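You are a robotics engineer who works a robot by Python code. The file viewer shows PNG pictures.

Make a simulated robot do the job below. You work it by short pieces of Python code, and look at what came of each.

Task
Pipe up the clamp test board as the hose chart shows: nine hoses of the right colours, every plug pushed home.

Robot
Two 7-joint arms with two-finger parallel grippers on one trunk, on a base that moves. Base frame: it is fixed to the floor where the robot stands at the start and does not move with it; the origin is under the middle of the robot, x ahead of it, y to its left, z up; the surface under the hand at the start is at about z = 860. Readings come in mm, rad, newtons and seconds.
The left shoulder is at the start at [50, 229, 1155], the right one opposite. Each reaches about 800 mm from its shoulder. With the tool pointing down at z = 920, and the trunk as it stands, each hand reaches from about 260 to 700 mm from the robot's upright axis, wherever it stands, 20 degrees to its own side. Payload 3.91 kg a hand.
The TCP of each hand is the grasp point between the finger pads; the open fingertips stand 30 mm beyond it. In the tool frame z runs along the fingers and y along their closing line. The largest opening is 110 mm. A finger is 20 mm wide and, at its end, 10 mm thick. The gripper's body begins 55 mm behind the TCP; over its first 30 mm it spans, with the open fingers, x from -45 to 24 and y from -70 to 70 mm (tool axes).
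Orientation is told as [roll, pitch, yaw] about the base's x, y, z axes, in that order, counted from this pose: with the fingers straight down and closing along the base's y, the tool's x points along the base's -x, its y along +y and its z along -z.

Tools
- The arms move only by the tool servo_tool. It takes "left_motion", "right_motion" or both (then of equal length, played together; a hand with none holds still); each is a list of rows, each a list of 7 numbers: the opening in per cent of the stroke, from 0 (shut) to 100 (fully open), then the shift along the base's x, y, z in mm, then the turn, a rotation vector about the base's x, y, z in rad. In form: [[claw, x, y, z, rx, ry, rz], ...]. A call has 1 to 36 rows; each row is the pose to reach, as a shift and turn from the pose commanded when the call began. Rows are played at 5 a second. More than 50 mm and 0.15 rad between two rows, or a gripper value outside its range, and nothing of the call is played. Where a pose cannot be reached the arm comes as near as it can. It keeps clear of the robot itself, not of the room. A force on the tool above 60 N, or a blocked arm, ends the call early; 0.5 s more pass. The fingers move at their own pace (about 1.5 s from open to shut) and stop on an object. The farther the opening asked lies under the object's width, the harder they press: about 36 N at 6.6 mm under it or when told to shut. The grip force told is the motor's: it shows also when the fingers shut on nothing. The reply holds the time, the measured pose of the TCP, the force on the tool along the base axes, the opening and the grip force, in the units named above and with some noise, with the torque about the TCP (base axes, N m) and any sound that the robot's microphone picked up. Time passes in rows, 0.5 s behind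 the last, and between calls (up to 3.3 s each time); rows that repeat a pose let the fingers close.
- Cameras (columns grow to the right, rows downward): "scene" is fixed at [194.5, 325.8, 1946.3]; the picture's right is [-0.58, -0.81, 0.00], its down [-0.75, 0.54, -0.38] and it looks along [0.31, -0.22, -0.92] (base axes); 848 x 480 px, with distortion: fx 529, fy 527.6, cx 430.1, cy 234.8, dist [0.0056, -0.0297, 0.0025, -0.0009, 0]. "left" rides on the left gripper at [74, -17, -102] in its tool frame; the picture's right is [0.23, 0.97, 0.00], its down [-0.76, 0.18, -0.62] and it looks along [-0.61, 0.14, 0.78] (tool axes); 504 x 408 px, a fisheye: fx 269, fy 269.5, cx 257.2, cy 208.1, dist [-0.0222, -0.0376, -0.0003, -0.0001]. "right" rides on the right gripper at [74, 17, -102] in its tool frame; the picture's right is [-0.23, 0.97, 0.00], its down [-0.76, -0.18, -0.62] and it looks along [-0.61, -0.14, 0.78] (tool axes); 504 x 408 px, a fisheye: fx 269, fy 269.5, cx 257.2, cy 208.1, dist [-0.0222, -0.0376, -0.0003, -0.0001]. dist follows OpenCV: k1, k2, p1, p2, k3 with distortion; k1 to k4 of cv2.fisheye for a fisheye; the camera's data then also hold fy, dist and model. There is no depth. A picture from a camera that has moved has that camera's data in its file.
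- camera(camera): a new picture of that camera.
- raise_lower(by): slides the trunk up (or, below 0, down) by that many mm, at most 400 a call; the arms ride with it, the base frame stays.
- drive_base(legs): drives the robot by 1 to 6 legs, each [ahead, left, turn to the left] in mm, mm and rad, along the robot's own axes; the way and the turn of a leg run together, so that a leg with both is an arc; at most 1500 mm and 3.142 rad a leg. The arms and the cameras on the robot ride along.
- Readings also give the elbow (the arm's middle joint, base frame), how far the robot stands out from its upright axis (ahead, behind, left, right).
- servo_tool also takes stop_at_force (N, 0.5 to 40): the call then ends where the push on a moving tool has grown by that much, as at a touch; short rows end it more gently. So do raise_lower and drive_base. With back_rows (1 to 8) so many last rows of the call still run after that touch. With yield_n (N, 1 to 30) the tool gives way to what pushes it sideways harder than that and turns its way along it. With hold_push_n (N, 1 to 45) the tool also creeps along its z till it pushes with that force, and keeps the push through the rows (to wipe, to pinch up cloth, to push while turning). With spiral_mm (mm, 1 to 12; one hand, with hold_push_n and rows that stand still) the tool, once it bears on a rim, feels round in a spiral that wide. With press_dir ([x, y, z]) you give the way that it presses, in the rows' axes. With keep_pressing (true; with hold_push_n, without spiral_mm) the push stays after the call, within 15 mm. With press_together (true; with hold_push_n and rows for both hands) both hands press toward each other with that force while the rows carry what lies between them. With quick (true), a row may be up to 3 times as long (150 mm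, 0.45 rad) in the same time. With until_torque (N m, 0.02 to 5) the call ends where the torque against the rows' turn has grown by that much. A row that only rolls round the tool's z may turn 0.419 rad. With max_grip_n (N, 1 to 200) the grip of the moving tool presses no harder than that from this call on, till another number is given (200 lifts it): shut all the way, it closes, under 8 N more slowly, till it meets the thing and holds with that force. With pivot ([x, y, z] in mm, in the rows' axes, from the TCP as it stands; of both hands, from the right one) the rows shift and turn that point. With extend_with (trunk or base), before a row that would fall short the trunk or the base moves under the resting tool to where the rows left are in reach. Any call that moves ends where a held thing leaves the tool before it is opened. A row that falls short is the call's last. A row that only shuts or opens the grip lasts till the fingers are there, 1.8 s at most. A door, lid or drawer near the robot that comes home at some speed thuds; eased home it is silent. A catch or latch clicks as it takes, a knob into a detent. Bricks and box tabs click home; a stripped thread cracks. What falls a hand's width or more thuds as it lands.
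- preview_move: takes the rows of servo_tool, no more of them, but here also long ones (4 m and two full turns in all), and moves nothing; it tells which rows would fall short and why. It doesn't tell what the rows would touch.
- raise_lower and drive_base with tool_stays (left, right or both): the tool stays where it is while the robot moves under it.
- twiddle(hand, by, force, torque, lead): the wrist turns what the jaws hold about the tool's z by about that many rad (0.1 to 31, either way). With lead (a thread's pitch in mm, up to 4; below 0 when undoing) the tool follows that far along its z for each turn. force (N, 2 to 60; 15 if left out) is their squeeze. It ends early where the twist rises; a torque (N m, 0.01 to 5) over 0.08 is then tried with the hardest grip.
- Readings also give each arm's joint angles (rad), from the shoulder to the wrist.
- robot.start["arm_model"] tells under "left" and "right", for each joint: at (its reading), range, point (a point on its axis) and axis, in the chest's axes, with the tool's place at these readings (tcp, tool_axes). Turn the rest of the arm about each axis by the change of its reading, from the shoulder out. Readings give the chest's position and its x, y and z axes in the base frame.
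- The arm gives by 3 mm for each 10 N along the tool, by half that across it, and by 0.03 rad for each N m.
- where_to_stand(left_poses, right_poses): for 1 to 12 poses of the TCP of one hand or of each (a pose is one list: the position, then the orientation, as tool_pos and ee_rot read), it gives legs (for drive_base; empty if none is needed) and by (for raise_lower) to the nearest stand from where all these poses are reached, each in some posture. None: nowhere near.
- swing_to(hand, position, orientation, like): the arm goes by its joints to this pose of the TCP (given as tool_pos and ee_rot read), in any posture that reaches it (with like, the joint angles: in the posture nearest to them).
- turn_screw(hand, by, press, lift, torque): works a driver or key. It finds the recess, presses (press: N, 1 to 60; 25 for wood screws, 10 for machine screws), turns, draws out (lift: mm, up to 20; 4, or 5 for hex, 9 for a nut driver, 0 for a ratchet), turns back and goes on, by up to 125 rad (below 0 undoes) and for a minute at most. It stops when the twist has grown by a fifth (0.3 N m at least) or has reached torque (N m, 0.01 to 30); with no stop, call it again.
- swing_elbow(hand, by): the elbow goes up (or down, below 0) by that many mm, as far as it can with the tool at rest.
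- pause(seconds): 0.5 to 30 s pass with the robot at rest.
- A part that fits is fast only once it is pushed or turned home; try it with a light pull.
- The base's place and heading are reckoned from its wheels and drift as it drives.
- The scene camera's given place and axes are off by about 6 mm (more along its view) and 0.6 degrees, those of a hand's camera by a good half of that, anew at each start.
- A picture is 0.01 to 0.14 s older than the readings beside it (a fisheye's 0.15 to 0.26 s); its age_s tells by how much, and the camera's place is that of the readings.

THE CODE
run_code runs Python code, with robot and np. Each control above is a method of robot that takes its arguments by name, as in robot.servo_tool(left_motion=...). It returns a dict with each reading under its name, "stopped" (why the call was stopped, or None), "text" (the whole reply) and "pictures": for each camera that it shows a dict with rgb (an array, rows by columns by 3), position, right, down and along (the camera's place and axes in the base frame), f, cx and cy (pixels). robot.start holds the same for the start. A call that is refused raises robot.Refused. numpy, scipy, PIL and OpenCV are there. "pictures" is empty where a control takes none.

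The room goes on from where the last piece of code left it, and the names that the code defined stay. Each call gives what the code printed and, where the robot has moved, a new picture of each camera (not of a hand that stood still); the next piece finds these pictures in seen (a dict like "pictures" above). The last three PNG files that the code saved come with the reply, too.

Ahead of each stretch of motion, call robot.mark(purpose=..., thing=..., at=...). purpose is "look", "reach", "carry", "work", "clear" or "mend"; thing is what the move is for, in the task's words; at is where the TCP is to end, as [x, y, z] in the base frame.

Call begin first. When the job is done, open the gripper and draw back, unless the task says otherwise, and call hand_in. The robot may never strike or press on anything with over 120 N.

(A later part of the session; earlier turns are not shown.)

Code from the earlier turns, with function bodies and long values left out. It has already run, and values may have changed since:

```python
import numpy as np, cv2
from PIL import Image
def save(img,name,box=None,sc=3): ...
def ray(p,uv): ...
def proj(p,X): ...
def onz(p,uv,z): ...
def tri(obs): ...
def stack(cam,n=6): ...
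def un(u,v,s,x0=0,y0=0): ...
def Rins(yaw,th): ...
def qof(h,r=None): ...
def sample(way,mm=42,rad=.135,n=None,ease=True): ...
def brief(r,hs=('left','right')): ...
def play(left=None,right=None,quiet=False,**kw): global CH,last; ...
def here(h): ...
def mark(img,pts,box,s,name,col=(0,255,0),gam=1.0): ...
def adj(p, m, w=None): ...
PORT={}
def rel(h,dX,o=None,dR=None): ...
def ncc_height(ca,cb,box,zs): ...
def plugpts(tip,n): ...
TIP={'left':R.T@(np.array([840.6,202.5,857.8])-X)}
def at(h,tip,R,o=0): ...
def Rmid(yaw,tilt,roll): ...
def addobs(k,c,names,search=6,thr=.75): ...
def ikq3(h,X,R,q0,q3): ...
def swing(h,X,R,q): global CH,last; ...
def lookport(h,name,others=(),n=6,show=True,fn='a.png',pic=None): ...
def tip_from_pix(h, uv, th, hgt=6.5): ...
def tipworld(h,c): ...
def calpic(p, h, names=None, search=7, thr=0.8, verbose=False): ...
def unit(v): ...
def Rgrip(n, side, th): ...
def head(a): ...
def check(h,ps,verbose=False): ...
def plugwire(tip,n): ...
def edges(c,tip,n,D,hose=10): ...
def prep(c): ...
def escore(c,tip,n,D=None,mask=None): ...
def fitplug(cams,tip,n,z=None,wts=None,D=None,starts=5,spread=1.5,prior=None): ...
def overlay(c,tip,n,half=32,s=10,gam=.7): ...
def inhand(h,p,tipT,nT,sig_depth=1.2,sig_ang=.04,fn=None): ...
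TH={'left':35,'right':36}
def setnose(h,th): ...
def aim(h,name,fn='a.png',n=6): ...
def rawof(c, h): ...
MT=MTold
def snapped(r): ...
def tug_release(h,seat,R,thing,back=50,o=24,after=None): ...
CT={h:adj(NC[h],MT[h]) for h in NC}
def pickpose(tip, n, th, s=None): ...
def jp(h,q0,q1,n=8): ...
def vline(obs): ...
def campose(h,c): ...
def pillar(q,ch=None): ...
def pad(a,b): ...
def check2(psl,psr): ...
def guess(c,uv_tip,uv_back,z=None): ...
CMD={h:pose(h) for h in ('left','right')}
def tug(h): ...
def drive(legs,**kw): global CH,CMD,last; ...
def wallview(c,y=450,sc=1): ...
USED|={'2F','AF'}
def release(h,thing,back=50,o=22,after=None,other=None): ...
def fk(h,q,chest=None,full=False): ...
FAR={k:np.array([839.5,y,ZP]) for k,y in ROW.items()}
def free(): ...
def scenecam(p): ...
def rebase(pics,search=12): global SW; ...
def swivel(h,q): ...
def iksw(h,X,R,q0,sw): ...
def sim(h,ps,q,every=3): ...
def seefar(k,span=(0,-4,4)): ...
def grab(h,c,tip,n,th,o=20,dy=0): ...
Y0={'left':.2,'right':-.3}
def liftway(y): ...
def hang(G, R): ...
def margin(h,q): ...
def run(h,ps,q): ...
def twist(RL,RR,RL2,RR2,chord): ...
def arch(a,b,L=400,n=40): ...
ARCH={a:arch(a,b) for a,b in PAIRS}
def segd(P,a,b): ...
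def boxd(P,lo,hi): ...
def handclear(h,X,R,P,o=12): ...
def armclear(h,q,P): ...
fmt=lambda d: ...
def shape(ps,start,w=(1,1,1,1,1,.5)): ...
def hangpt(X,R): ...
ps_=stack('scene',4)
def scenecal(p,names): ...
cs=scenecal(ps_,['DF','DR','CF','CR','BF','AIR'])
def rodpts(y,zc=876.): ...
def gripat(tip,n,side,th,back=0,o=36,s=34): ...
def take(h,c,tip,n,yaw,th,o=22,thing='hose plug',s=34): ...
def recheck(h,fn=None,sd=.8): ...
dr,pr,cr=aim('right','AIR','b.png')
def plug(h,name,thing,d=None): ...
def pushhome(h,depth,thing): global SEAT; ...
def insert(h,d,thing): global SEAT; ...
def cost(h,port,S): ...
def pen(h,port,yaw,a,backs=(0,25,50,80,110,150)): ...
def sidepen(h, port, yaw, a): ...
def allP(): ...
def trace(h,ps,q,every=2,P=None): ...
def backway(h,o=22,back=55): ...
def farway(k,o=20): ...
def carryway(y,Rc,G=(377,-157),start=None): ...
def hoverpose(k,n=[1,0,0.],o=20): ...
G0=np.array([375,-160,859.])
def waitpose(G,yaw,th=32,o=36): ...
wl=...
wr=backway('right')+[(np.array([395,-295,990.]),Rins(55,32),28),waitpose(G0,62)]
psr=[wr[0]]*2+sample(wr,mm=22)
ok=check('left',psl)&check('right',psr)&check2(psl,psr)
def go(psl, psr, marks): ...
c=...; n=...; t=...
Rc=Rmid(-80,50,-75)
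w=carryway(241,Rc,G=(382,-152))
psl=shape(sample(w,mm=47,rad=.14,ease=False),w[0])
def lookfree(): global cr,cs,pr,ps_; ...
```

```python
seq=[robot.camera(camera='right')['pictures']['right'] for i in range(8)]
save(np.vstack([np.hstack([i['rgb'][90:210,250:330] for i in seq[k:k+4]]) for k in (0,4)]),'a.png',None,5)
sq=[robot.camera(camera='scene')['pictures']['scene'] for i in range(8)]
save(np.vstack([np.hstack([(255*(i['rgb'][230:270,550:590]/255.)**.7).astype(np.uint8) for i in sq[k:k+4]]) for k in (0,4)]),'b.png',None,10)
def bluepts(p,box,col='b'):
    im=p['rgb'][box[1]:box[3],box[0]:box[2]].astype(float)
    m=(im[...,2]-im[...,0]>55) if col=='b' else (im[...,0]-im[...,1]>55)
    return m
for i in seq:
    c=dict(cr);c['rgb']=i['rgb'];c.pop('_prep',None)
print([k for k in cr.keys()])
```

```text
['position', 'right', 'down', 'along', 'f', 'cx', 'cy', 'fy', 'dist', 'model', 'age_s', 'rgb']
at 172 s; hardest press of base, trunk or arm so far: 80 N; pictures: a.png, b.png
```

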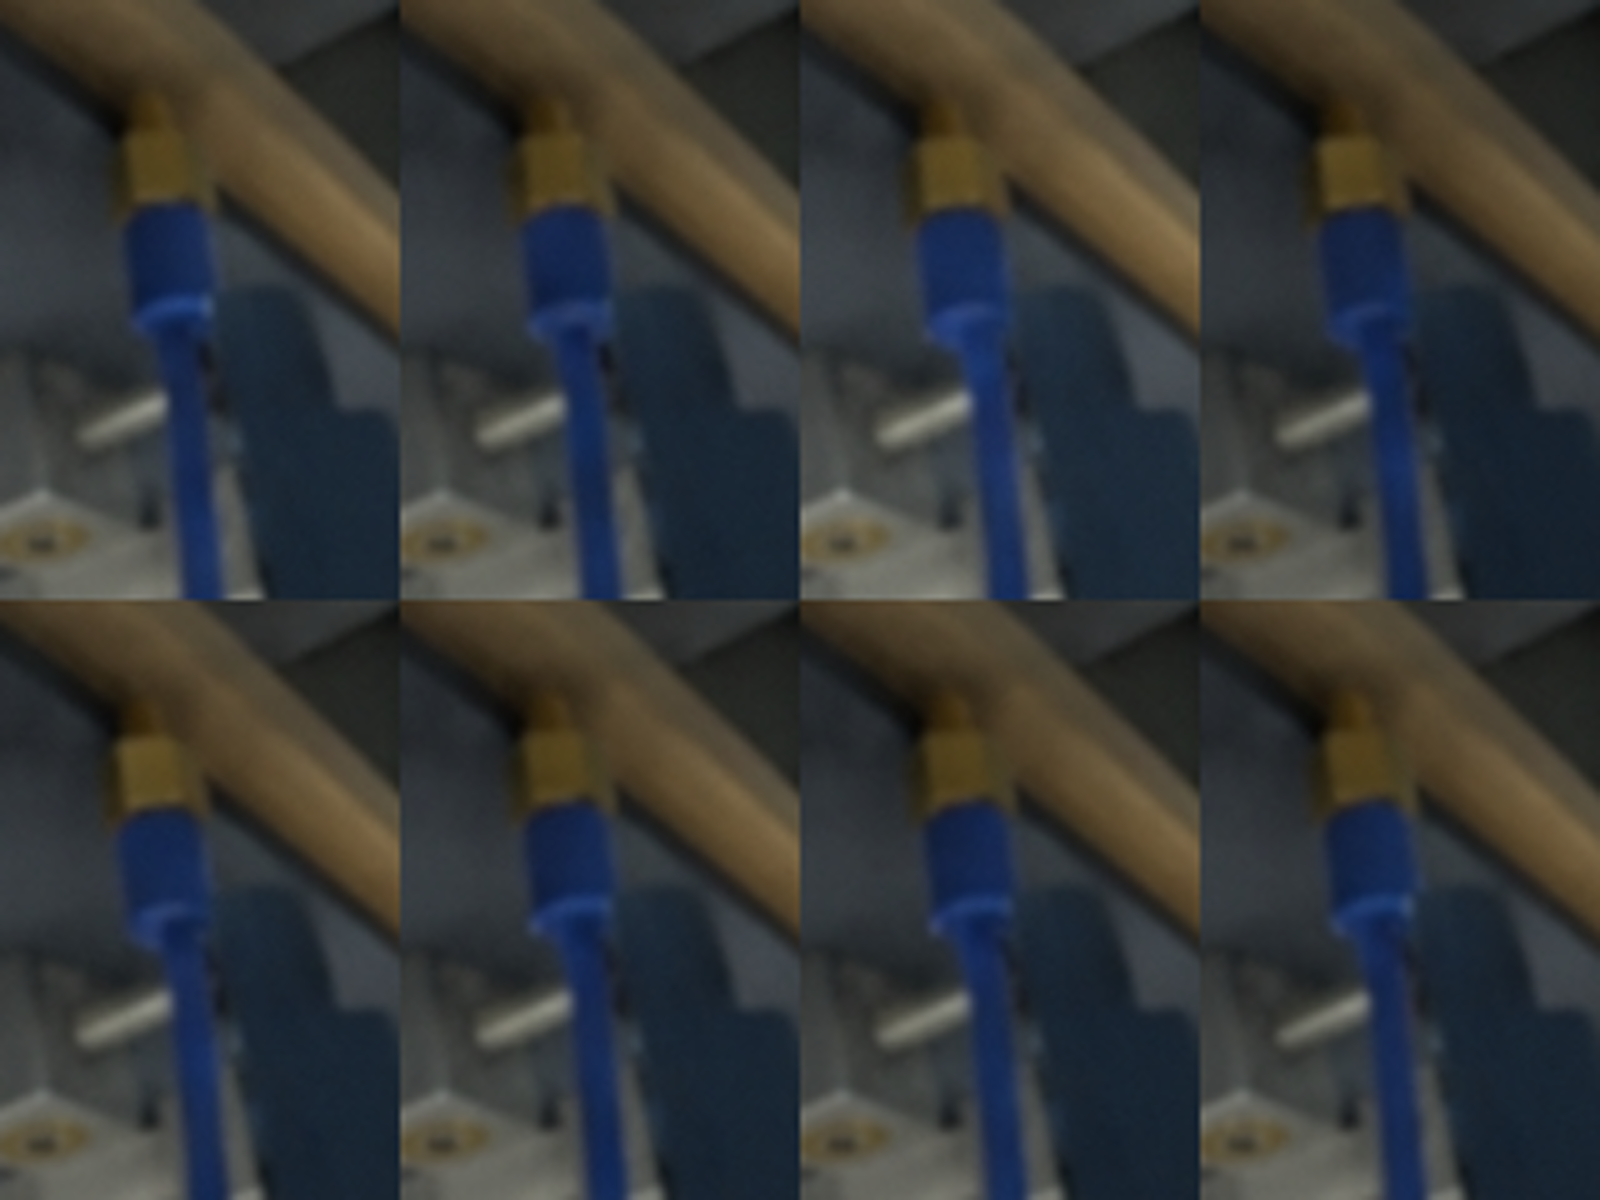

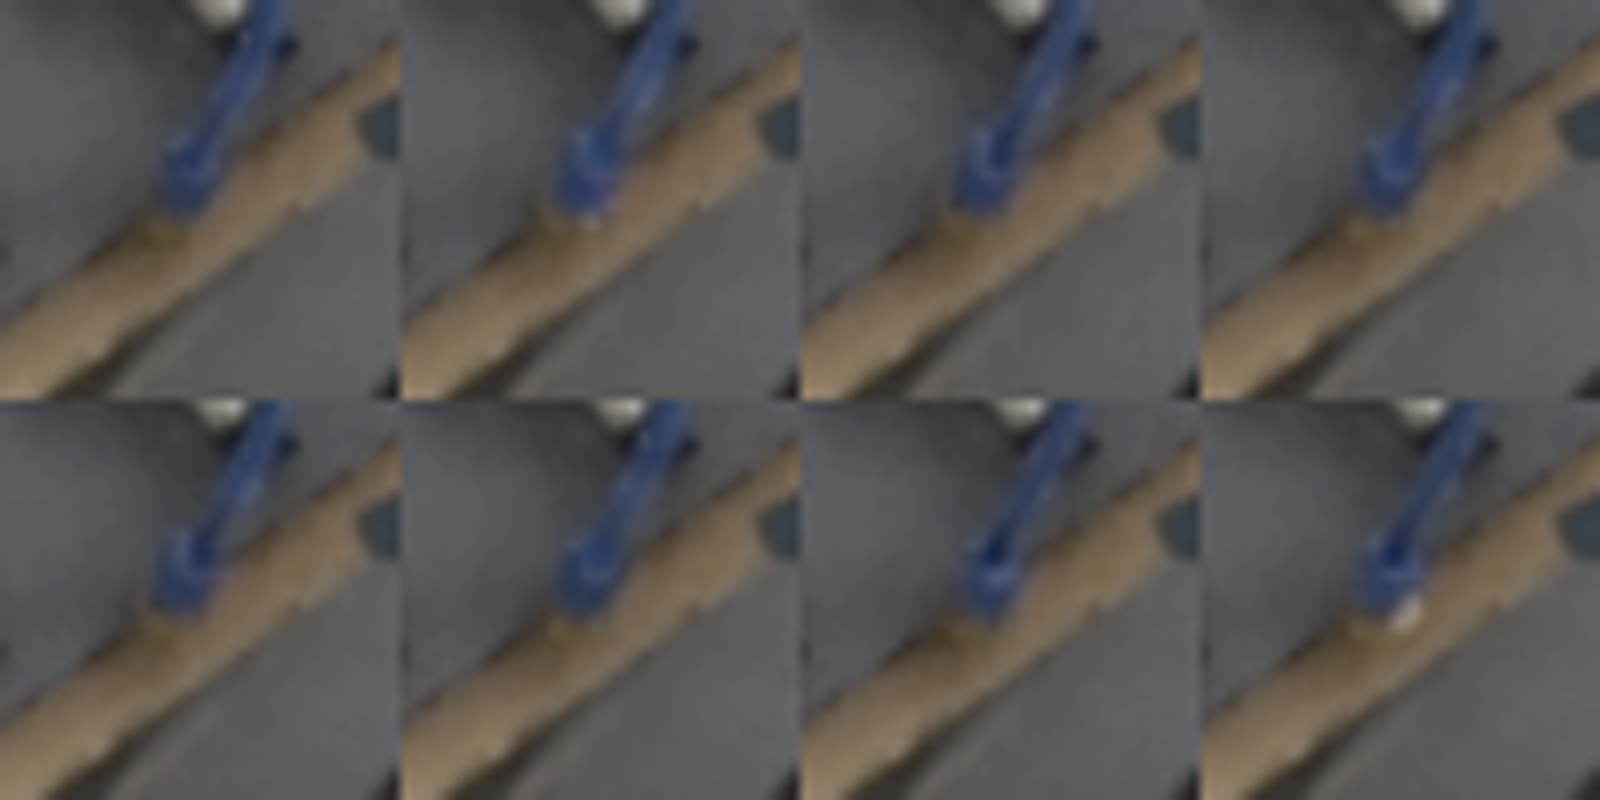

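```python
ps_=stack('scene',3);pr=stack('right',3);cs=scenecal(ps_,['DF','DR','CF','CR','BF','BR']);cr,_=calpic(pr,'right',free())
hexc,e1=tri([(cs,un(165,228,10,550,230)),(cr,un(160,170,5,250,90))]);top,e2=tri([(cs,un(195,165,10,550,230)),(cr,un(172,322,5,250,90))]);print(hexc,e1,top,e2)
def fitfree(tip,n0=[0,0,-1.]):
    t,n,s=fitplug([cr,cs],np.array(tip,float),np.array(n0),wts=[1,.6],starts=8,spread=2,prior=lambda t,n:.5*((n[0]/.08)**2+(n[1]/.08)**2));print('plug',t,np.round(n,3).tolist(),'score %.0f'%s)
    Image.fromarray(np.hstack([overlay(cr,t,n,40,9),overlay(cs,t,n,20,18)])).save('a.png');return t,n
t,n=fitfree(hexc-[0,0,17.7])
for yw in (62,72):
    X,R,_=gripat(t,n,head(yw),32);print(yw,run('right',sample([here('right'),(X-head(yw)*12+[0,0,13],R,22),(X,R,22)],mm=16),qof('right')))
```

```text
scene shift [0. 0. 0.] 6
[ 352.93 -165.26  865.61] [1.0, 1.0] [ 355.67 -167.45  893.5 ] [0.5, 0.5]
plug [ 353.33 -170.78  855.43] [-0.046, -0.062, -0.997] score 88
62 (array([ 1.64,  0.2 , -1.86,  2.23, -2.05,  0.95, -2.29]), np.float64(0.0001267823478171013), np.float64(0.15357444687517807), np.int64(4), np.float64(0.05958127922867379))
72 (array([ 1.66,  0.23, -1.87,  2.19, -1.91,  0.85, -2.58]), np.float64(0.000439490039874864), np.float64(0.1711349524175234), np.int64(4), np.float64(0.0935215714544122))
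at 176 s; hardest press of base, trunk or arm so far: 80 N; pictures: a.png
```

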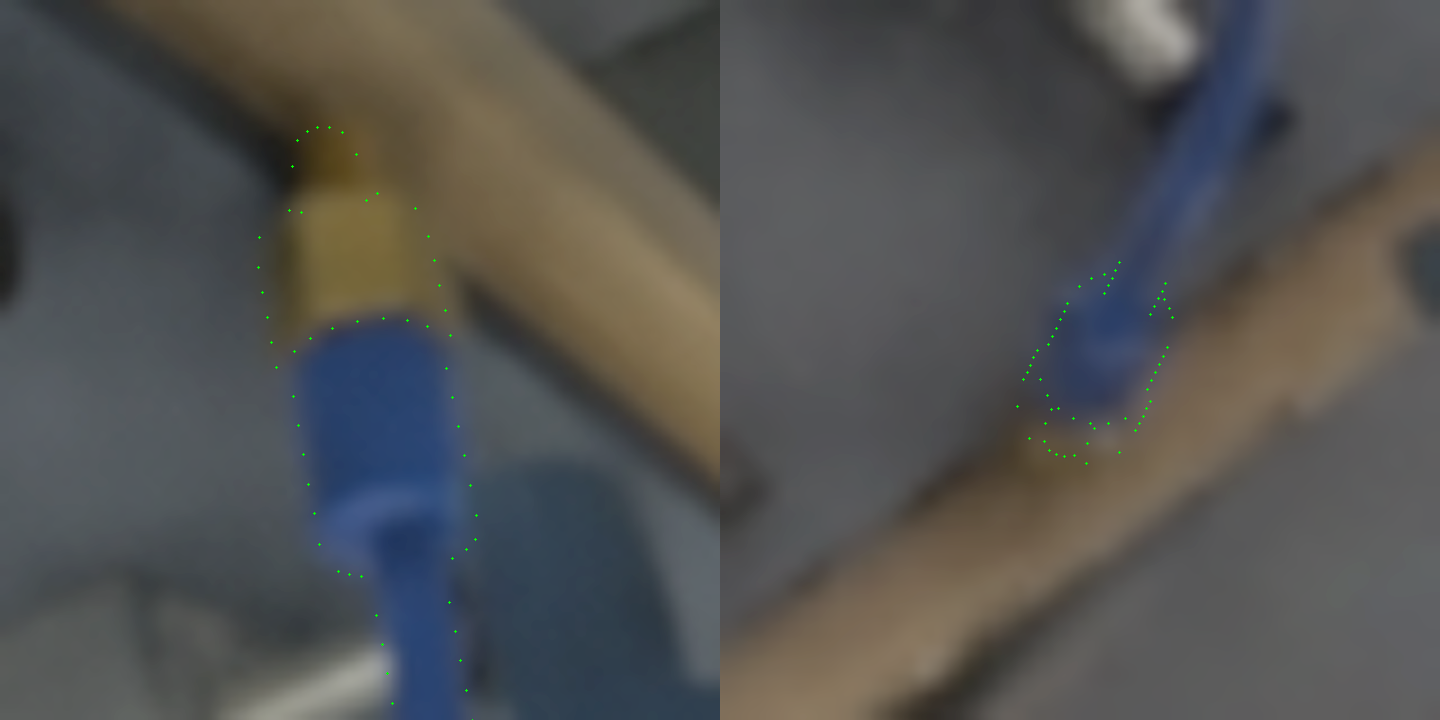

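```python
v=unit(t-cr['position']);tp=t+v*2;print(tp)
Y0['right']=0.
pic=take('right',cr,tp,unit([-.035,-.04,-1]),68,32,25,'blue hose',s=35.5)
```

```text
[ 354.07 -169.43  854.16]
move [  5.89  37.95 -36.89] turn [-2.24  1.93  6.41]
None [350.2, -177.6, 907.4] [-0.5, 0.0, -0.9]
t 179.9 stopped: None
right [ 350.1 -177.5  907.4] F [-0.2, -0.2, -1.0] T [-0.06, 0.04, -0.01] w 12.0 g 35.7 q [ 1.64  0.22 -1.87  2.22 -2.01  0.88 -2.45] el [ 343. -555. 1152.]
  >> right joints allow a turn about the tool's z of: [6.283, -1.92]
  >> hardest press of base, trunk or arm so far: 80 N
  >> stops so far: 1
in hand [18.69 -0.62 52.34] angle 33.3 ny 0.007 shift [ 0.87 -0.62  0.24] score 34.3
at 180 s; hardest press of base, trunk or arm so far: 80 N; pictures: scene, right, a.png
```

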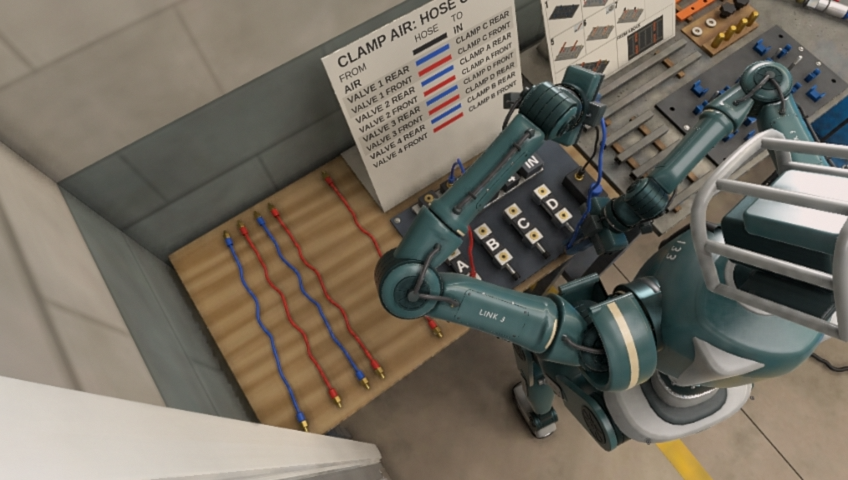

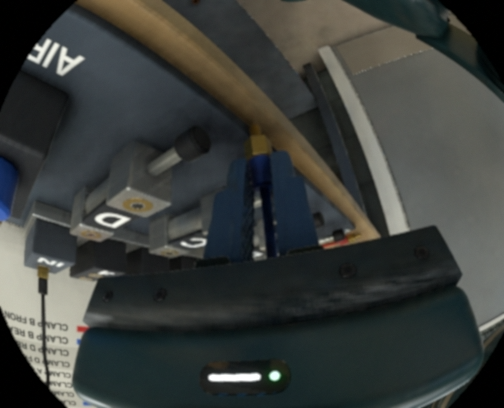

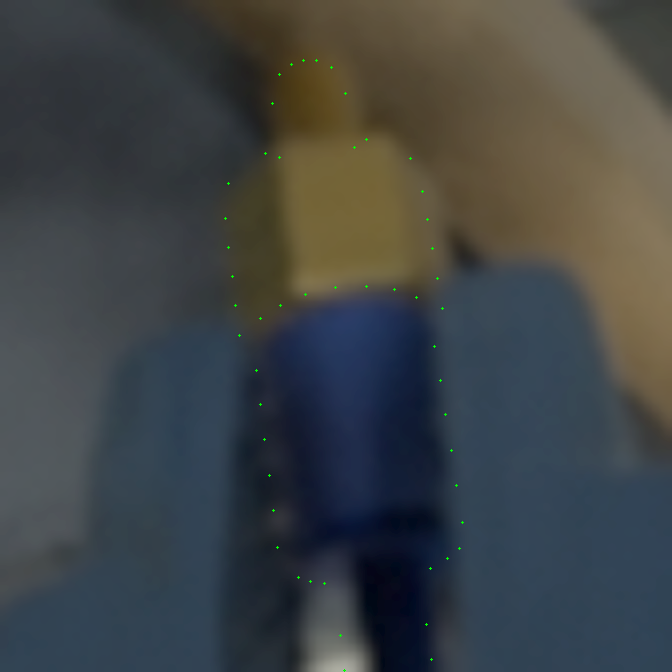

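```python
def tipof(h): return CMD[h][0]+CMD[h][1]@TIP[h]
def tovalve(name,yaw,wait,wyaw,mid=None):
    RL=Rins(yaw,TH['left'])
    wl=[here('left')]+(mid or [at('left',PORT[name]+[-8,0,90],RL)])+[at('left',PORT[name]+[0,0,12],RL)]
    wr=[here('right'),at('right',tipof('right')+[2,0,55],CMD['right'][1]),at('right',wait,Rins(wyaw,TH['right']))]
    psl=sample(wl);psr=sample(wr,n=min(len(psl),12));return psl,psr
psl,psr=tovalve('4R',-33,[400,-178,945],50);trace('left',psl,qof('left'),3)
if check('left',psl)&check('right',psr)&check2(psl,psr):
    robot.mark(purpose='carry',thing='blue hose',at=list(map(float,psl[-1][0])))
    r=play(psl+[psl[-1]],psr);tl,nl,i1=recheck('left');dl,pl,cl=aim('left','4R','a.png')
```

```text
0 [ 482. -190. 1246.] [ 2.22  1.01 -1.52  2.03  2.13 -1.05 -1.2 ] e0 m0.48 dq0.07 el [ 391.  224. 1251.] fing 138
  3 [ 512. -177. 1234.] [ 2.27  1.05 -1.62  2.05  1.99 -1.01 -0.79] e0 m0.46 dq0.14 el [ 382.  232. 1251.] fing 127
  6 [ 538. -166. 1204.] [ 2.29  1.05 -1.72  2.09  1.81 -0.99 -0.34] e0 m0.42 dq0.15 el [ 380.  234. 1250.] fing 106
  9 [ 561. -158. 1161.] [ 2.27  1.03 -1.82  2.12  1.62 -1.    0.13] e0 m0.39 dq0.16 el [ 387.  228. 1250.] fing 77
  12 [ 581. -154. 1105.] [ 2.2   0.97 -1.91  2.12  1.47 -1.03  0.6 ] e0 m0.39 dq0.15 el [ 403.  213. 1247.] fing 52
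  15 [ 597. -153. 1029.] [ 2.06  0.9  -1.99  2.08  1.31 -1.01  0.98] e0 m0.43 dq0.09 el [ 426.  193. 1229.] body 38
  17 [ 602. -153.  973.] [ 1.94  0.89 -2.05  2.08  1.14 -0.93  1.06] e0 m0.44 dq0.04 el [ 437.  188. 1207.] body 24
left 18 rows; err 0.0 pillar 220 elbow z min 1207 end q [ 1.94  0.89 -2.05  2.08  1.14 -0.93  1.06] el [ 437.  188. 1207.] | every row is in reach
right 12 rows; err 0.0 pillar 1000000000 elbow z min 1161 end q [ 1.81  0.27 -1.69  2.23 -1.9   1.01 -2.17] el [ 332. -564. 1209.] | every row is in reach
18 every row is in reach
t 183.9 stopped: None
left [ 602.4 -154.4  972.6] F [0.0, -0.1, 0.0] T [0.01, 0.0, 0.04] w 11.8 g 35.8 q [ 1.96  0.88 -2.08  2.07  1.16 -0.91  1.06] el [ 435.  184. 1213.]
right [ 391.8 -186.6  999. ] F [-0.7, 0.2, 0.0] T [0.01, -0.01, 0.01] w 12.0 g 36.2 q [ 1.8   0.27 -1.69  2.23 -1.9   1.02 -2.17] el [ 333. -565. 1210.]
  >> left joints allow a turn about the tool's z of: [4.189, -2.094]
  >> right joints allow a turn about the tool's z of: [5.76, -2.269]
  >> hardest press of base, trunk or arm so far: 80 N
  >> stops so far: 1
in hand [14.14 -0.24 52.08] angle 35.3 ny 0.022 shift [ 0.17 -0.14 -0.08] score 41.7
cal ['3R', '3F', '4R', '4F'] [ 0.17 -0.96  0.95  0.5  -1.1  -1.21] rms px 0.19
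port-tip [ -0.5   2.5 -13.2] score 0.98 model [ -0.5   2.5 -13.2] nose [-0.007, -0.001, -1.0] cam-CMD [ 0.66 -1.45  0.25]
at 184 s; hardest press of base, trunk or arm so far: 80 N; pictures: scene, right, left, a.png
```

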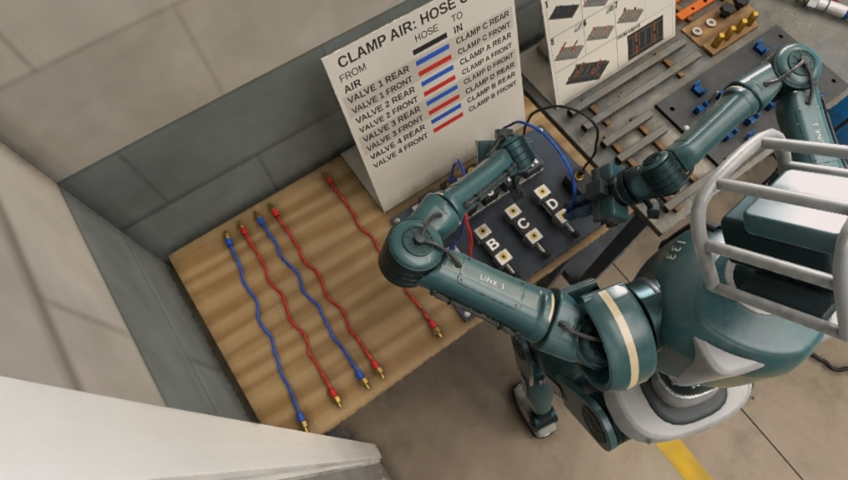

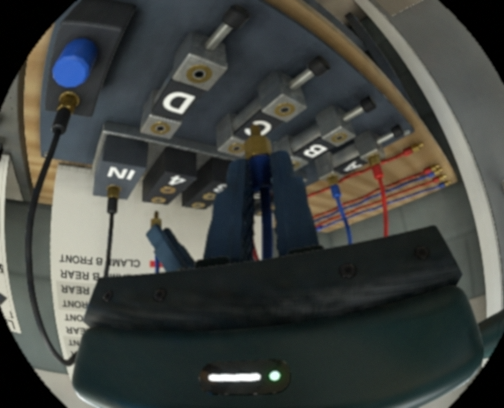

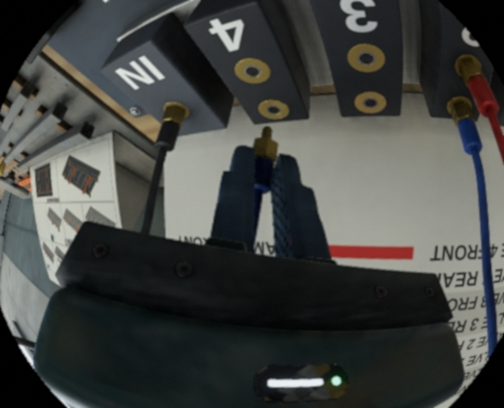

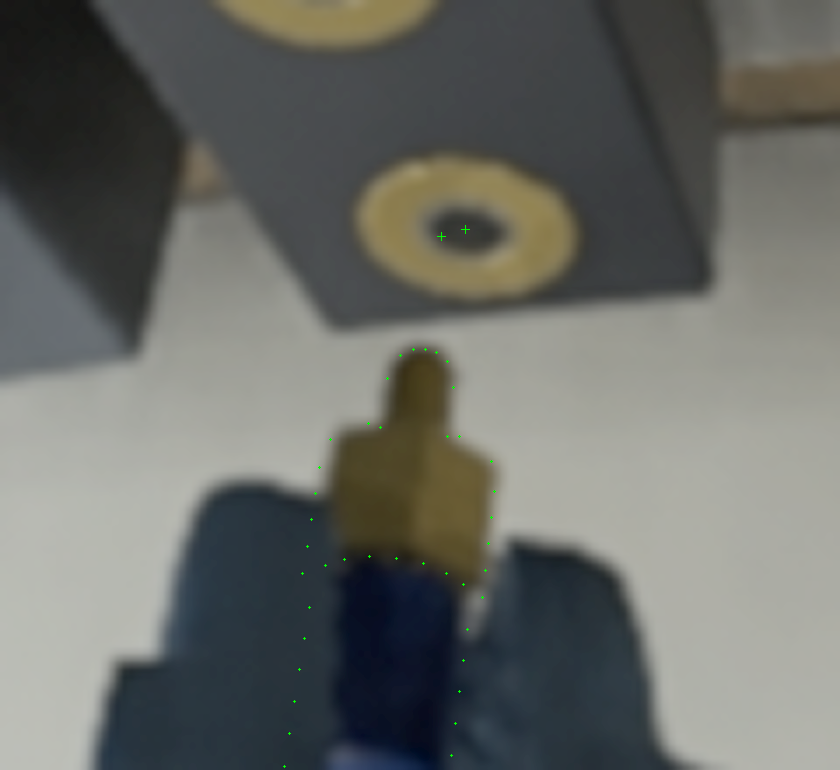

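```python
ok=plug('left','4R','blue hose',dl);print('4R',ok)
```

```text
depth 3.9 [-0.7  1.6  5.1] None
t 186.4 stopped: None
left [ 600.9 -149.7  949.3] F [-1.6, 5.1, 19.7] T [-0.1, -0.26, 0.04] w 11.7 g 36.3 q [ 1.89  0.89 -2.09  2.08  1.03 -0.88  1.12] el [ 441.  185. 1196.]
  >> left joints allow a turn about the tool's z of: [4.363, -2.094]
  >> heard: snap
  >> hardest press of base, trunk or arm so far: 80 N
  >> stops so far: 1
depth 10.1 snap True
t 187.3 stopped: None
left [ 603.1 -151.1  951.4] F [0.3, -1.5, -10.5] T [-0.02, 0.11, -0.01] w 11.7 g 36.0 q [ 1.93  0.88 -2.1   2.06  1.11 -0.88  1.08] el [ 440.  184. 1207.]
  >> left joints allow a turn about the tool's z of: [4.363, -2.094]
  >> hardest press of base, trunk or arm so far: 80 N
  >> stops so far: 1
pull -10.5 N
4R True
at 187 s; hardest press of base, trunk or arm so far: 80 N; pictures: scene, left
```

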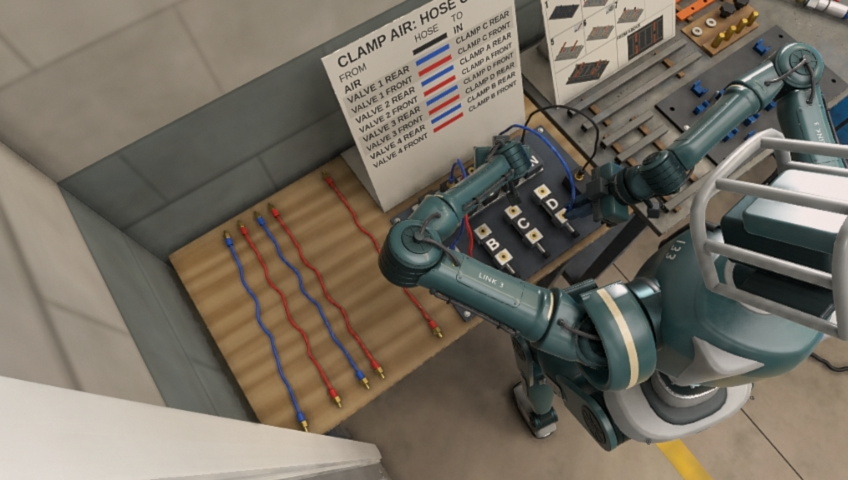

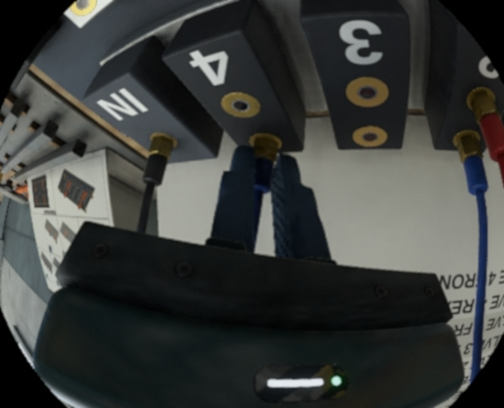

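```python
cl_=adj(pic_l:=None or seen['left'],MT['left'])
# rail corners in the tool frame, from the hand picture
c0=dict(CT['left'])
for uv in ((57,277),(83,223),(440,275),(455,323),(36,360),(465,380)):
    d=ray(c0,uv);P=c0['position']+d*(24-c0['position'][0])/d[0];print(uv,P.round())
ps_=stack('scene',3);cs=scenecal(ps_,['DF','DR','CF','CR','BF','BR'])
Image.fromarray(mark(ps_['rgb'],proj(cs,np.array([[667,105,857],[667+.36*383,105,1240],[860,105,853],FAR[2]])),(300,40,420,230),5,None,gam=.8)).save('a.png')
def handpts(h):
    cy=-17 if h=='left' else 17
    return np.array([[x,y,z] for x in (-45,24) for y in (-57,57) for z in (-55,-90)]+[[x,y,30] for x in (-10,10) for y in (-22,22)]+[[x,cy+y,z] for x in (60,98) for y in (-22,22) for z in (-90,-130)])
def chartclear(h,X,R):
    P=X+handpts(h)@R.T
    return np.min(np.maximum.reduce([P[:,1]-107,(667+.36*(P[:,2]-857)-P[:,0])*.94,P[:,2]-1245]))
n2=head(-6);Xp,Rp=pickpose(FAR[2],n2,35);hv=(Xp+[-8,7,42],Rp,20)
wl=backway('left')+[(np.array([548,-112,1100.]),Rins(-33,38),22),(np.array([545,-20,1190.]),Rmid(-25,42,-18),22),(np.array([590,140,1175.]),Rmid(-12,48,-65),20),(np.array([680,205,1070.]),Rmid(-6,54,-135),20),(np.array([750,190,975.]),Rp,20),hv]
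psl=[wl[0]]*2+sample(wl,mm=45)+[wl[-1]];print([round(chartclear('left',X,R)) for X,R,o in psl],chartclear('left',Xp,Rp))
q=trace('left',psl,qof('left'),3,np.r_[ARCH['2R'],ARCH['2F']])
RR=Rins(22,TH['right']);wr=[here('right'),at('right',PORT['BR']+[-8,-10,45],RR),at('right',PORT['BR']+[0,0,12],RR)]
psr=[here('right')]*10+sample(wr,mm=25);trace('right',psr[10:],qof('right'),3,np.r_[ARCH['2R'],ARCH['2F']])
ok=check('left',psl)&check('right',psr)&check2(psl,psr)
```

```text
(57, 277) [ 24. -53. -75.]
(83, 223) [ 24. -54. -58.]
(440, 275) [ 24.  55. -58.]
(455, 323) [ 24.  53. -77.]
(36, 360) [ 24. -51. -97.]
(465, 380) [ 24.  51. -99.]
scene shift [0. 0. 0.] 5
[56, 56, 76, 106, 132, 154, 169, 181, 189, 187, 179, 169, 157, 146, 135, 123, 110, 97, 83, 73, 71, 72, 72, 71, 69, 61, 47, 35, 29, 23, 21, 21] 13.865301134456956
  0 [ 602. -149.  951.] [ 1.92  0.89 -2.11  2.08  1.07 -0.88  1.1 ] e0 m0.44 dq0.04 el [ 438.  186. 1202.] fore 15
  3 [ 570. -128. 1011.] [ 2.08  1.01 -2.06  2.23  1.22 -1.    1.03] e0 m0.29 dq0.10 el [ 407.  219. 1220.] body 13
  6 [ 547.  -93. 1134.] [ 2.36  1.15 -1.9   2.25  1.55 -1.23  0.78] e0 m0.26 dq0.14 el [ 361.  254. 1238.] fing 67
  9 [ 547.   10. 1189.] [ 2.51  1.41 -1.82  2.2   1.62 -1.45  0.23] e0 m0.31 dq0.21 el [ 309.  297. 1192.] fing 64
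  12 [ 577.  114. 1180.] [ 2.51  1.64 -1.82  2.1   1.49 -1.48 -0.47] e0 m0.41 dq0.23 el [ 270.  316. 1135.] fing 109
  15 [ 607.  161. 1163.] [ 2.47  1.71 -1.86  2.01  1.39 -1.38 -1.  ] e0 m0.50 dq0.17 el [ 257.  319. 1118.] body 122
  18 [ 637.  189. 1127.] [ 2.4   1.74 -1.93  1.94  1.31 -1.22 -1.46] e0 m0.56 dq0.15 el [ 249.  320. 1109.] body 146
  21 [ 669.  204. 1084.] [ 2.32  1.74 -2.04  1.87  1.24 -0.99 -1.86] e0 m0.53 dq0.13 el [ 248.  320. 1110.] body 152
  24 [ 701.  203. 1043.] [ 2.24  1.66 -2.14  1.78  1.18 -0.77 -2.2 ] e0 m0.42 dq0.10 el [ 265.  317. 1125.] body 140
  27 [737. 193. 994.] [ 2.12  1.51 -2.26  1.65  1.11 -0.54 -2.44] e0 m0.31 dq0.09 el [ 301.  305. 1147.] neck 150
  30 [785. 181. 919.] [ 1.8   1.27 -2.25  1.4   0.92 -0.26 -2.21] e0 m0.31 dq0.07 el [ 366.  269. 1153.] fore 146
  31 [785. 181. 919.] [ 1.8   1.27 -2.25  1.4   0.92 -0.26 -2.21] e0 m0.31 dq0.00 el [ 366.  269. 1153.] fore 146
  0 [ 399. -175.  999.] [ 1.82  0.21 -1.69  2.18 -1.91  1.02 -2.13] e0 m0.33 dq0.05 el [ 339. -548. 1212.] body 182
  3 [ 435. -111.  998.] [ 1.81 -0.05 -1.68  1.92 -1.93  1.1  -1.95] e0 m0.35 dq0.09 el [ 362. -471. 1212.] body 98
  6 [474. -50. 992.] [ 1.8  -0.33 -1.69  1.57 -1.93  1.21 -1.77] e0 m0.07 dq0.13 el [ 365. -385. 1204.] body 13
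  8 [480. -42. 961.] [ 1.75 -0.37 -1.76  1.52 -1.97  1.17 -1.76] e0 m0.04 dq0.02 el [ 366. -374. 1187.] body 15
left 32 rows; err 0.0 pillar 127 elbow z min 1108 end q [ 1.8   1.27 -2.25  1.4   0.92 -0.26 -2.21] el [ 366.  269. 1153.] | every row is in reach
right 19 rows; err 0.0 pillar 1000000000 elbow z min 1187 end q [ 1.75 -0.37 -1.76  1.52 -1.97  1.17 -1.76] el [ 366. -374. 1187.] | every row is in reach
32 every row is in reach
at 187 s; hardest press of base, trunk or arm so far: 80 N; pictures: scene, a.png
```

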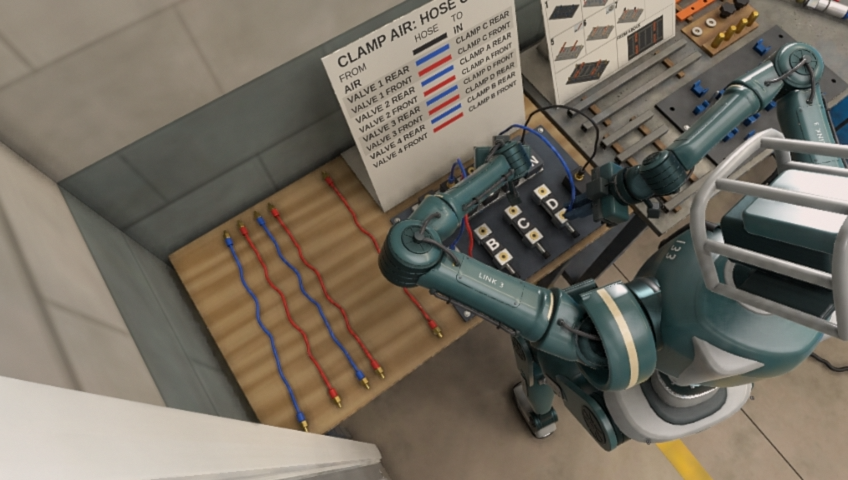

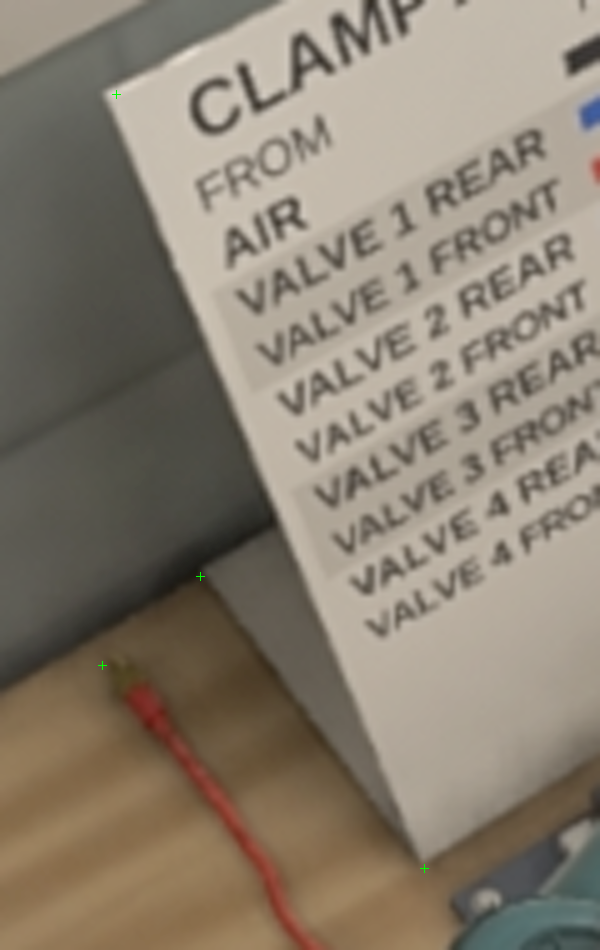

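```python
n2=head(-7);Xp,Rp=pickpose(FAR[2],n2,35);hv=(Xp+[-8,6,42],Rp,20)
wl=wl[:-2]+[(np.array([750,190,975.]),Rp,20),hv];psl=[wl[0]]*2+sample(wl,mm=45)+[wl[-1]]
RR=Rins(30,TH['right']);wr=[here('right'),at('right',PORT['BR']+[-8,-10,45],RR),at('right',PORT['BR']+[0,0,12],RR)]
psr=[here('right')]*10+sample(wr,mm=25)
ok=check('right',psr+[at('right',PORT['BR']-[0,0,24],RR)])&check2(psl,psr)
if ok:
    r=go(psl,psr,[(0,'clear','blue hose','left'),(10,'carry','blue hose','right')])
    tr,nr,i2=recheck('right','c.png');dr,pr,cr=aim('right','BR','a.png');c,t,n=seefar(2)
```

```text
right 20 rows; err 0.0 pillar 1000000000 elbow z min 1165 end q [ 1.68 -0.33 -1.83  1.53 -2.03  1.05 -1.86] el [ 370. -385. 1165.] | every row is in reach
32 every row is in reach
t 194.3 stopped: None
left [784.4 178.6 919.4] F [-0.1, 0.1, 0.5] T [0.03, -0.03, -0.02] w 20.8 g 0.2 q [ 1.74  1.28 -2.17  1.4   0.95 -0.27 -2.28] el [ 364.  270. 1148.]
right [480.7 -42.3 959.2] F [0.1, -0.3, -0.6] T [0.02, -0.01, 0.02] w 12.0 g 36.4 q [ 1.74 -0.32 -1.75  1.54 -1.97  1.09 -1.9 ] el [ 368. -388. 1183.]
  >> left joints allow a turn about the tool's z of: [1.222, -5.76]
  >> right joints allow a turn about the tool's z of: [3.84, -1.047]
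  >> hardest press of base, trunk or arm so far: 80 N
  >> stops so far: 1
in hand [19.03 -0.54 51.76] angle 34.2 ny 0.010 shift [ 0.35 -0.54 -0.58] score 35.2
cal ['3R', '3F', '4F', 'BR', 'BF', 'CR', 'DR'] [-0.01 -0.68  0.55  0.12  0.46 -1.76] rms px 0.10
port-tip [ -1.91   0.03 -10.68] score 0.94 model [ -1.79   0.03 -10.68] nose [0.001, 0.001, -1.0] cam-CMD [ 1.65  0.85 -1.84]
plug [844.11 169.57 858.  ] [1.0, 0.007, 0.0] score 53 vs [1.78 0.51 0.  ]
at 194 s; hardest press of base, trunk or arm so far: 80 N; pictures: scene, right, left, c.png, a.png, b.png
```

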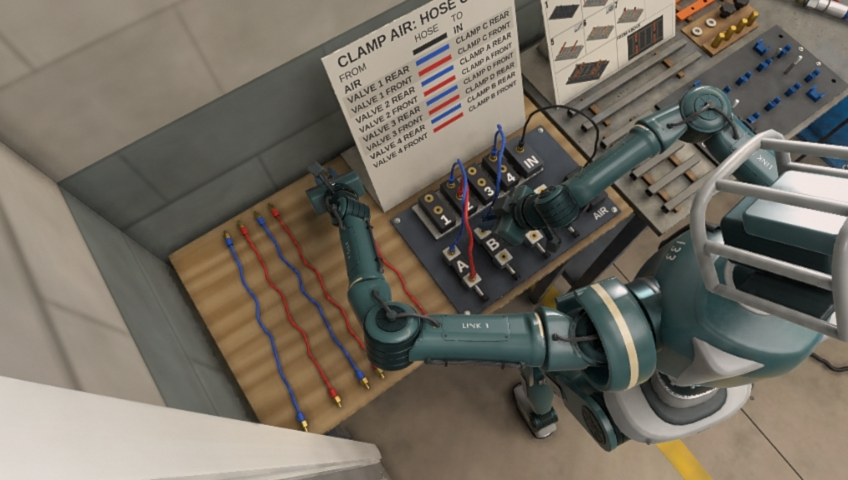

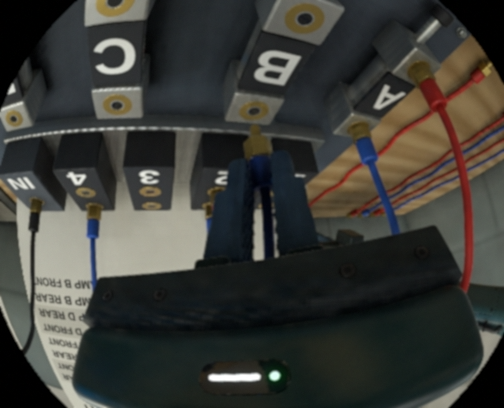

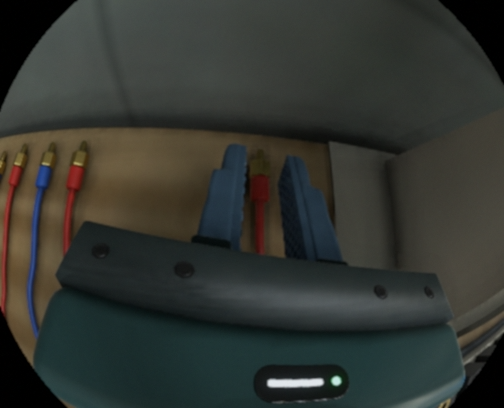

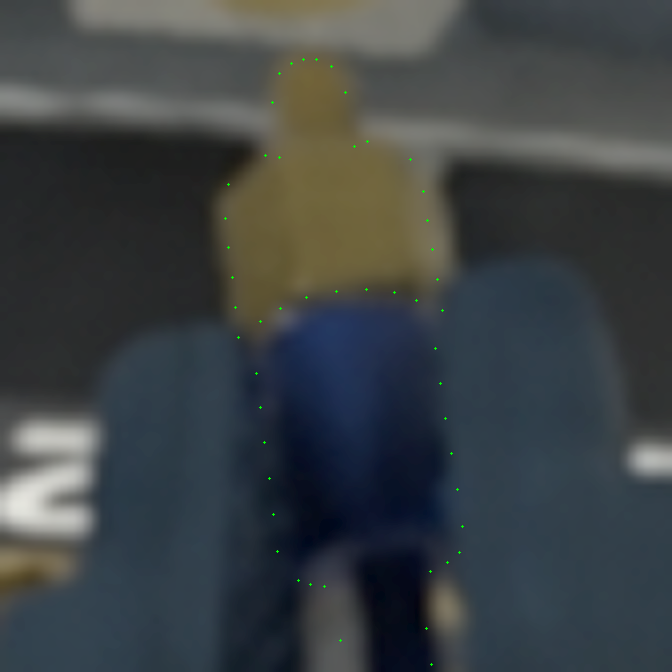

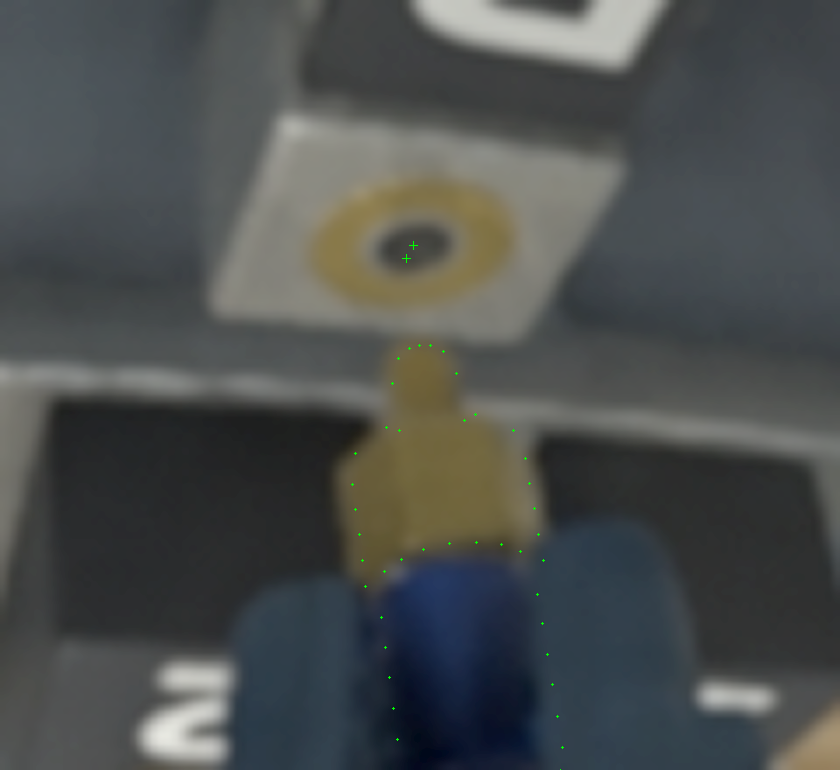

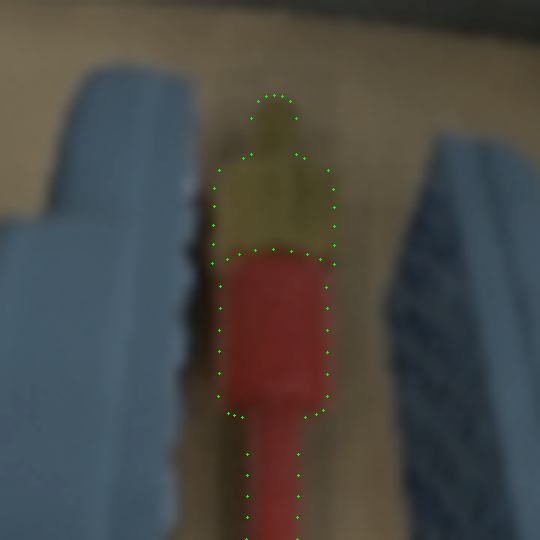

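```python
ok=plug('right','BR','blue hose',dr+[.3,.1,0]);print('BR',ok)
```

```text
depth 5.4 [0.8 2.4 3.5] None
t 197.1 stopped: None
right [478.8 -42.1 935.4] F [0.1, -0.9, 20.9] T [0.01, -0.15, 0.01] w 12.0 g 36.4 q [ 1.7  -0.33 -1.81  1.55 -2.04  1.06 -1.85] el [ 369. -385. 1170.]
  >> right joints allow a turn about the tool's z of: [3.665, -1.222]
  >> heard: snap
  >> hardest press of base, trunk or arm so far: 80 N
  >> stops so far: 1
depth 13.1 snap True
t 198.1 stopped: None
right [480.3 -41.4 937.8] F [-1.4, 0.2, -10.0] T [-0.06, 0.15, -0.02] w 12.0 g 35.7 q [ 1.71 -0.34 -1.8   1.53 -2.    1.07 -1.88] el [ 368. -382. 1173.]
  >> right joints allow a turn about the tool's z of: [3.665, -1.222]
  >> hardest press of base, trunk or arm so far: 80 N
  >> stops so far: 1
pull -10.0 N
BR True
at 198 s; hardest press of base, trunk or arm so far: 80 N; pictures: scene, right
```

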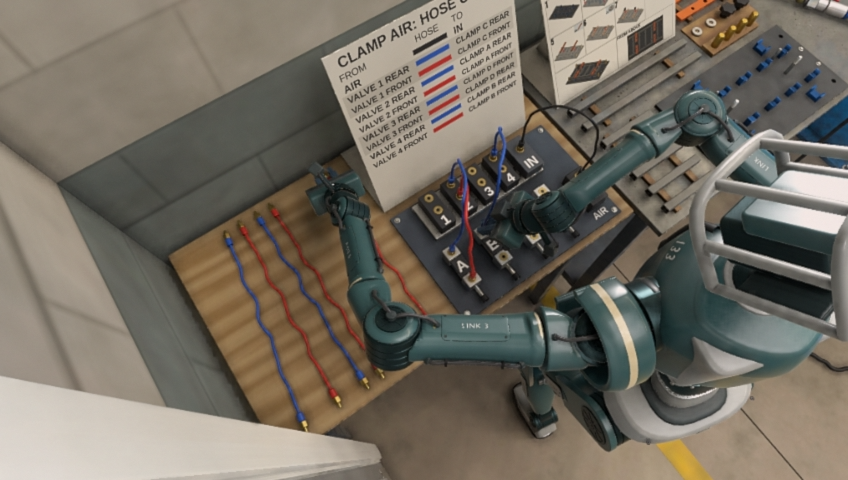

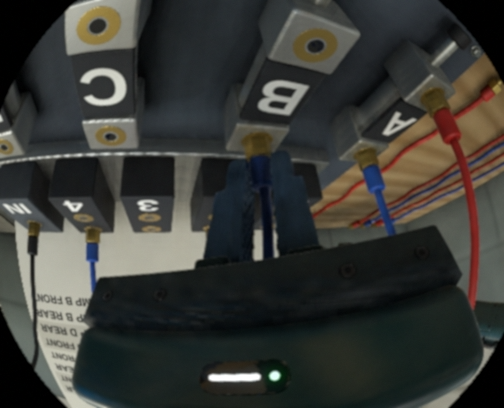

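```python
e=onz(c,[(330,142),(335,230)],852.);print('chart base edge',e)
wr=backway('right')+[(np.array([400,-125,990.]),Rins(48,32),30),waitpose(G0,66,o=40)]
psr=[wr[0]]*2+sample(wr,mm=28)
if check('right',psr) and e[:,1].max()<112:
    robot.mark(purpose='clear',thing='blue hose',at=list(map(float,psr[-1][0])));r=play(right=psr)
    c,t,n=seefar(2);tv=t-32*n+32*n2
    robot.mark(purpose='reach',thing='red hose',at=list(map(float,pickpose(tv,n2,35)[0])))
    pic=grab('left',c,tv,n2,35,21);print(TIP['left'])
```

```text
chart base edge [[862.92 106.25 852.  ]
 [786.11 108.5  852.  ]]
right 13 rows; err 0.0 pillar 1000000000 elbow z min 1172 end q [ 1.75  0.4  -1.85  2.35 -1.96  0.84 -2.46] el [ 314. -601. 1183.] | every row is in reach
t 201.0 stopped: None
right [ 348.7 -217.4  944.9] F [0.1, -0.4, 0.1] T [-0.04, 0.02, 0.03] w 39.9 g 0.0 q [ 1.74  0.4  -1.85  2.35 -1.97  0.85 -2.45] el [ 317. -601. 1181.]
  >> right joints allow a turn about the tool's z of: [6.109, -1.745]
  >> hardest press of base, trunk or arm so far: 80 N
  >> stops so far: 1
plug [842.98 169.74 858.  ] [1.0, 0.005, 0.0] score 53 vs [0.65 0.68 0.  ]
move [  7.73  -7.48 -41.87] turn [ 0.32  0.4  -0.41]
None [792.3, 172.7, 877.5] [-0.7, -0.1, -0.2]
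t 204.6 stopped: None
left [792.3 174.1 876.5] F [-0.2, 0.4, 0.6] T [-0.01, -0.02, -0.02] w 12.0 g 35.5 q [ 1.55  1.21 -2.07  1.3   0.78 -0.2  -2.1 ] el [ 383.  257. 1130.]
  >> left joints allow a turn about the tool's z of: [1.92, -6.283]
  >> hardest press of base, trunk or arm so far: 80 N
  >> stops so far: 1
corner z 851.3
in hand [14.17 -0.6  52.04] angle 35.2 ny 0.007 shift [ 0.8  -0.6   0.39] score 28.0
[14.17 -0.1  52.04]
at 205 s; hardest press of base, trunk or arm so far: 80 N; pictures: scene, right, left, b.png, a.png
```

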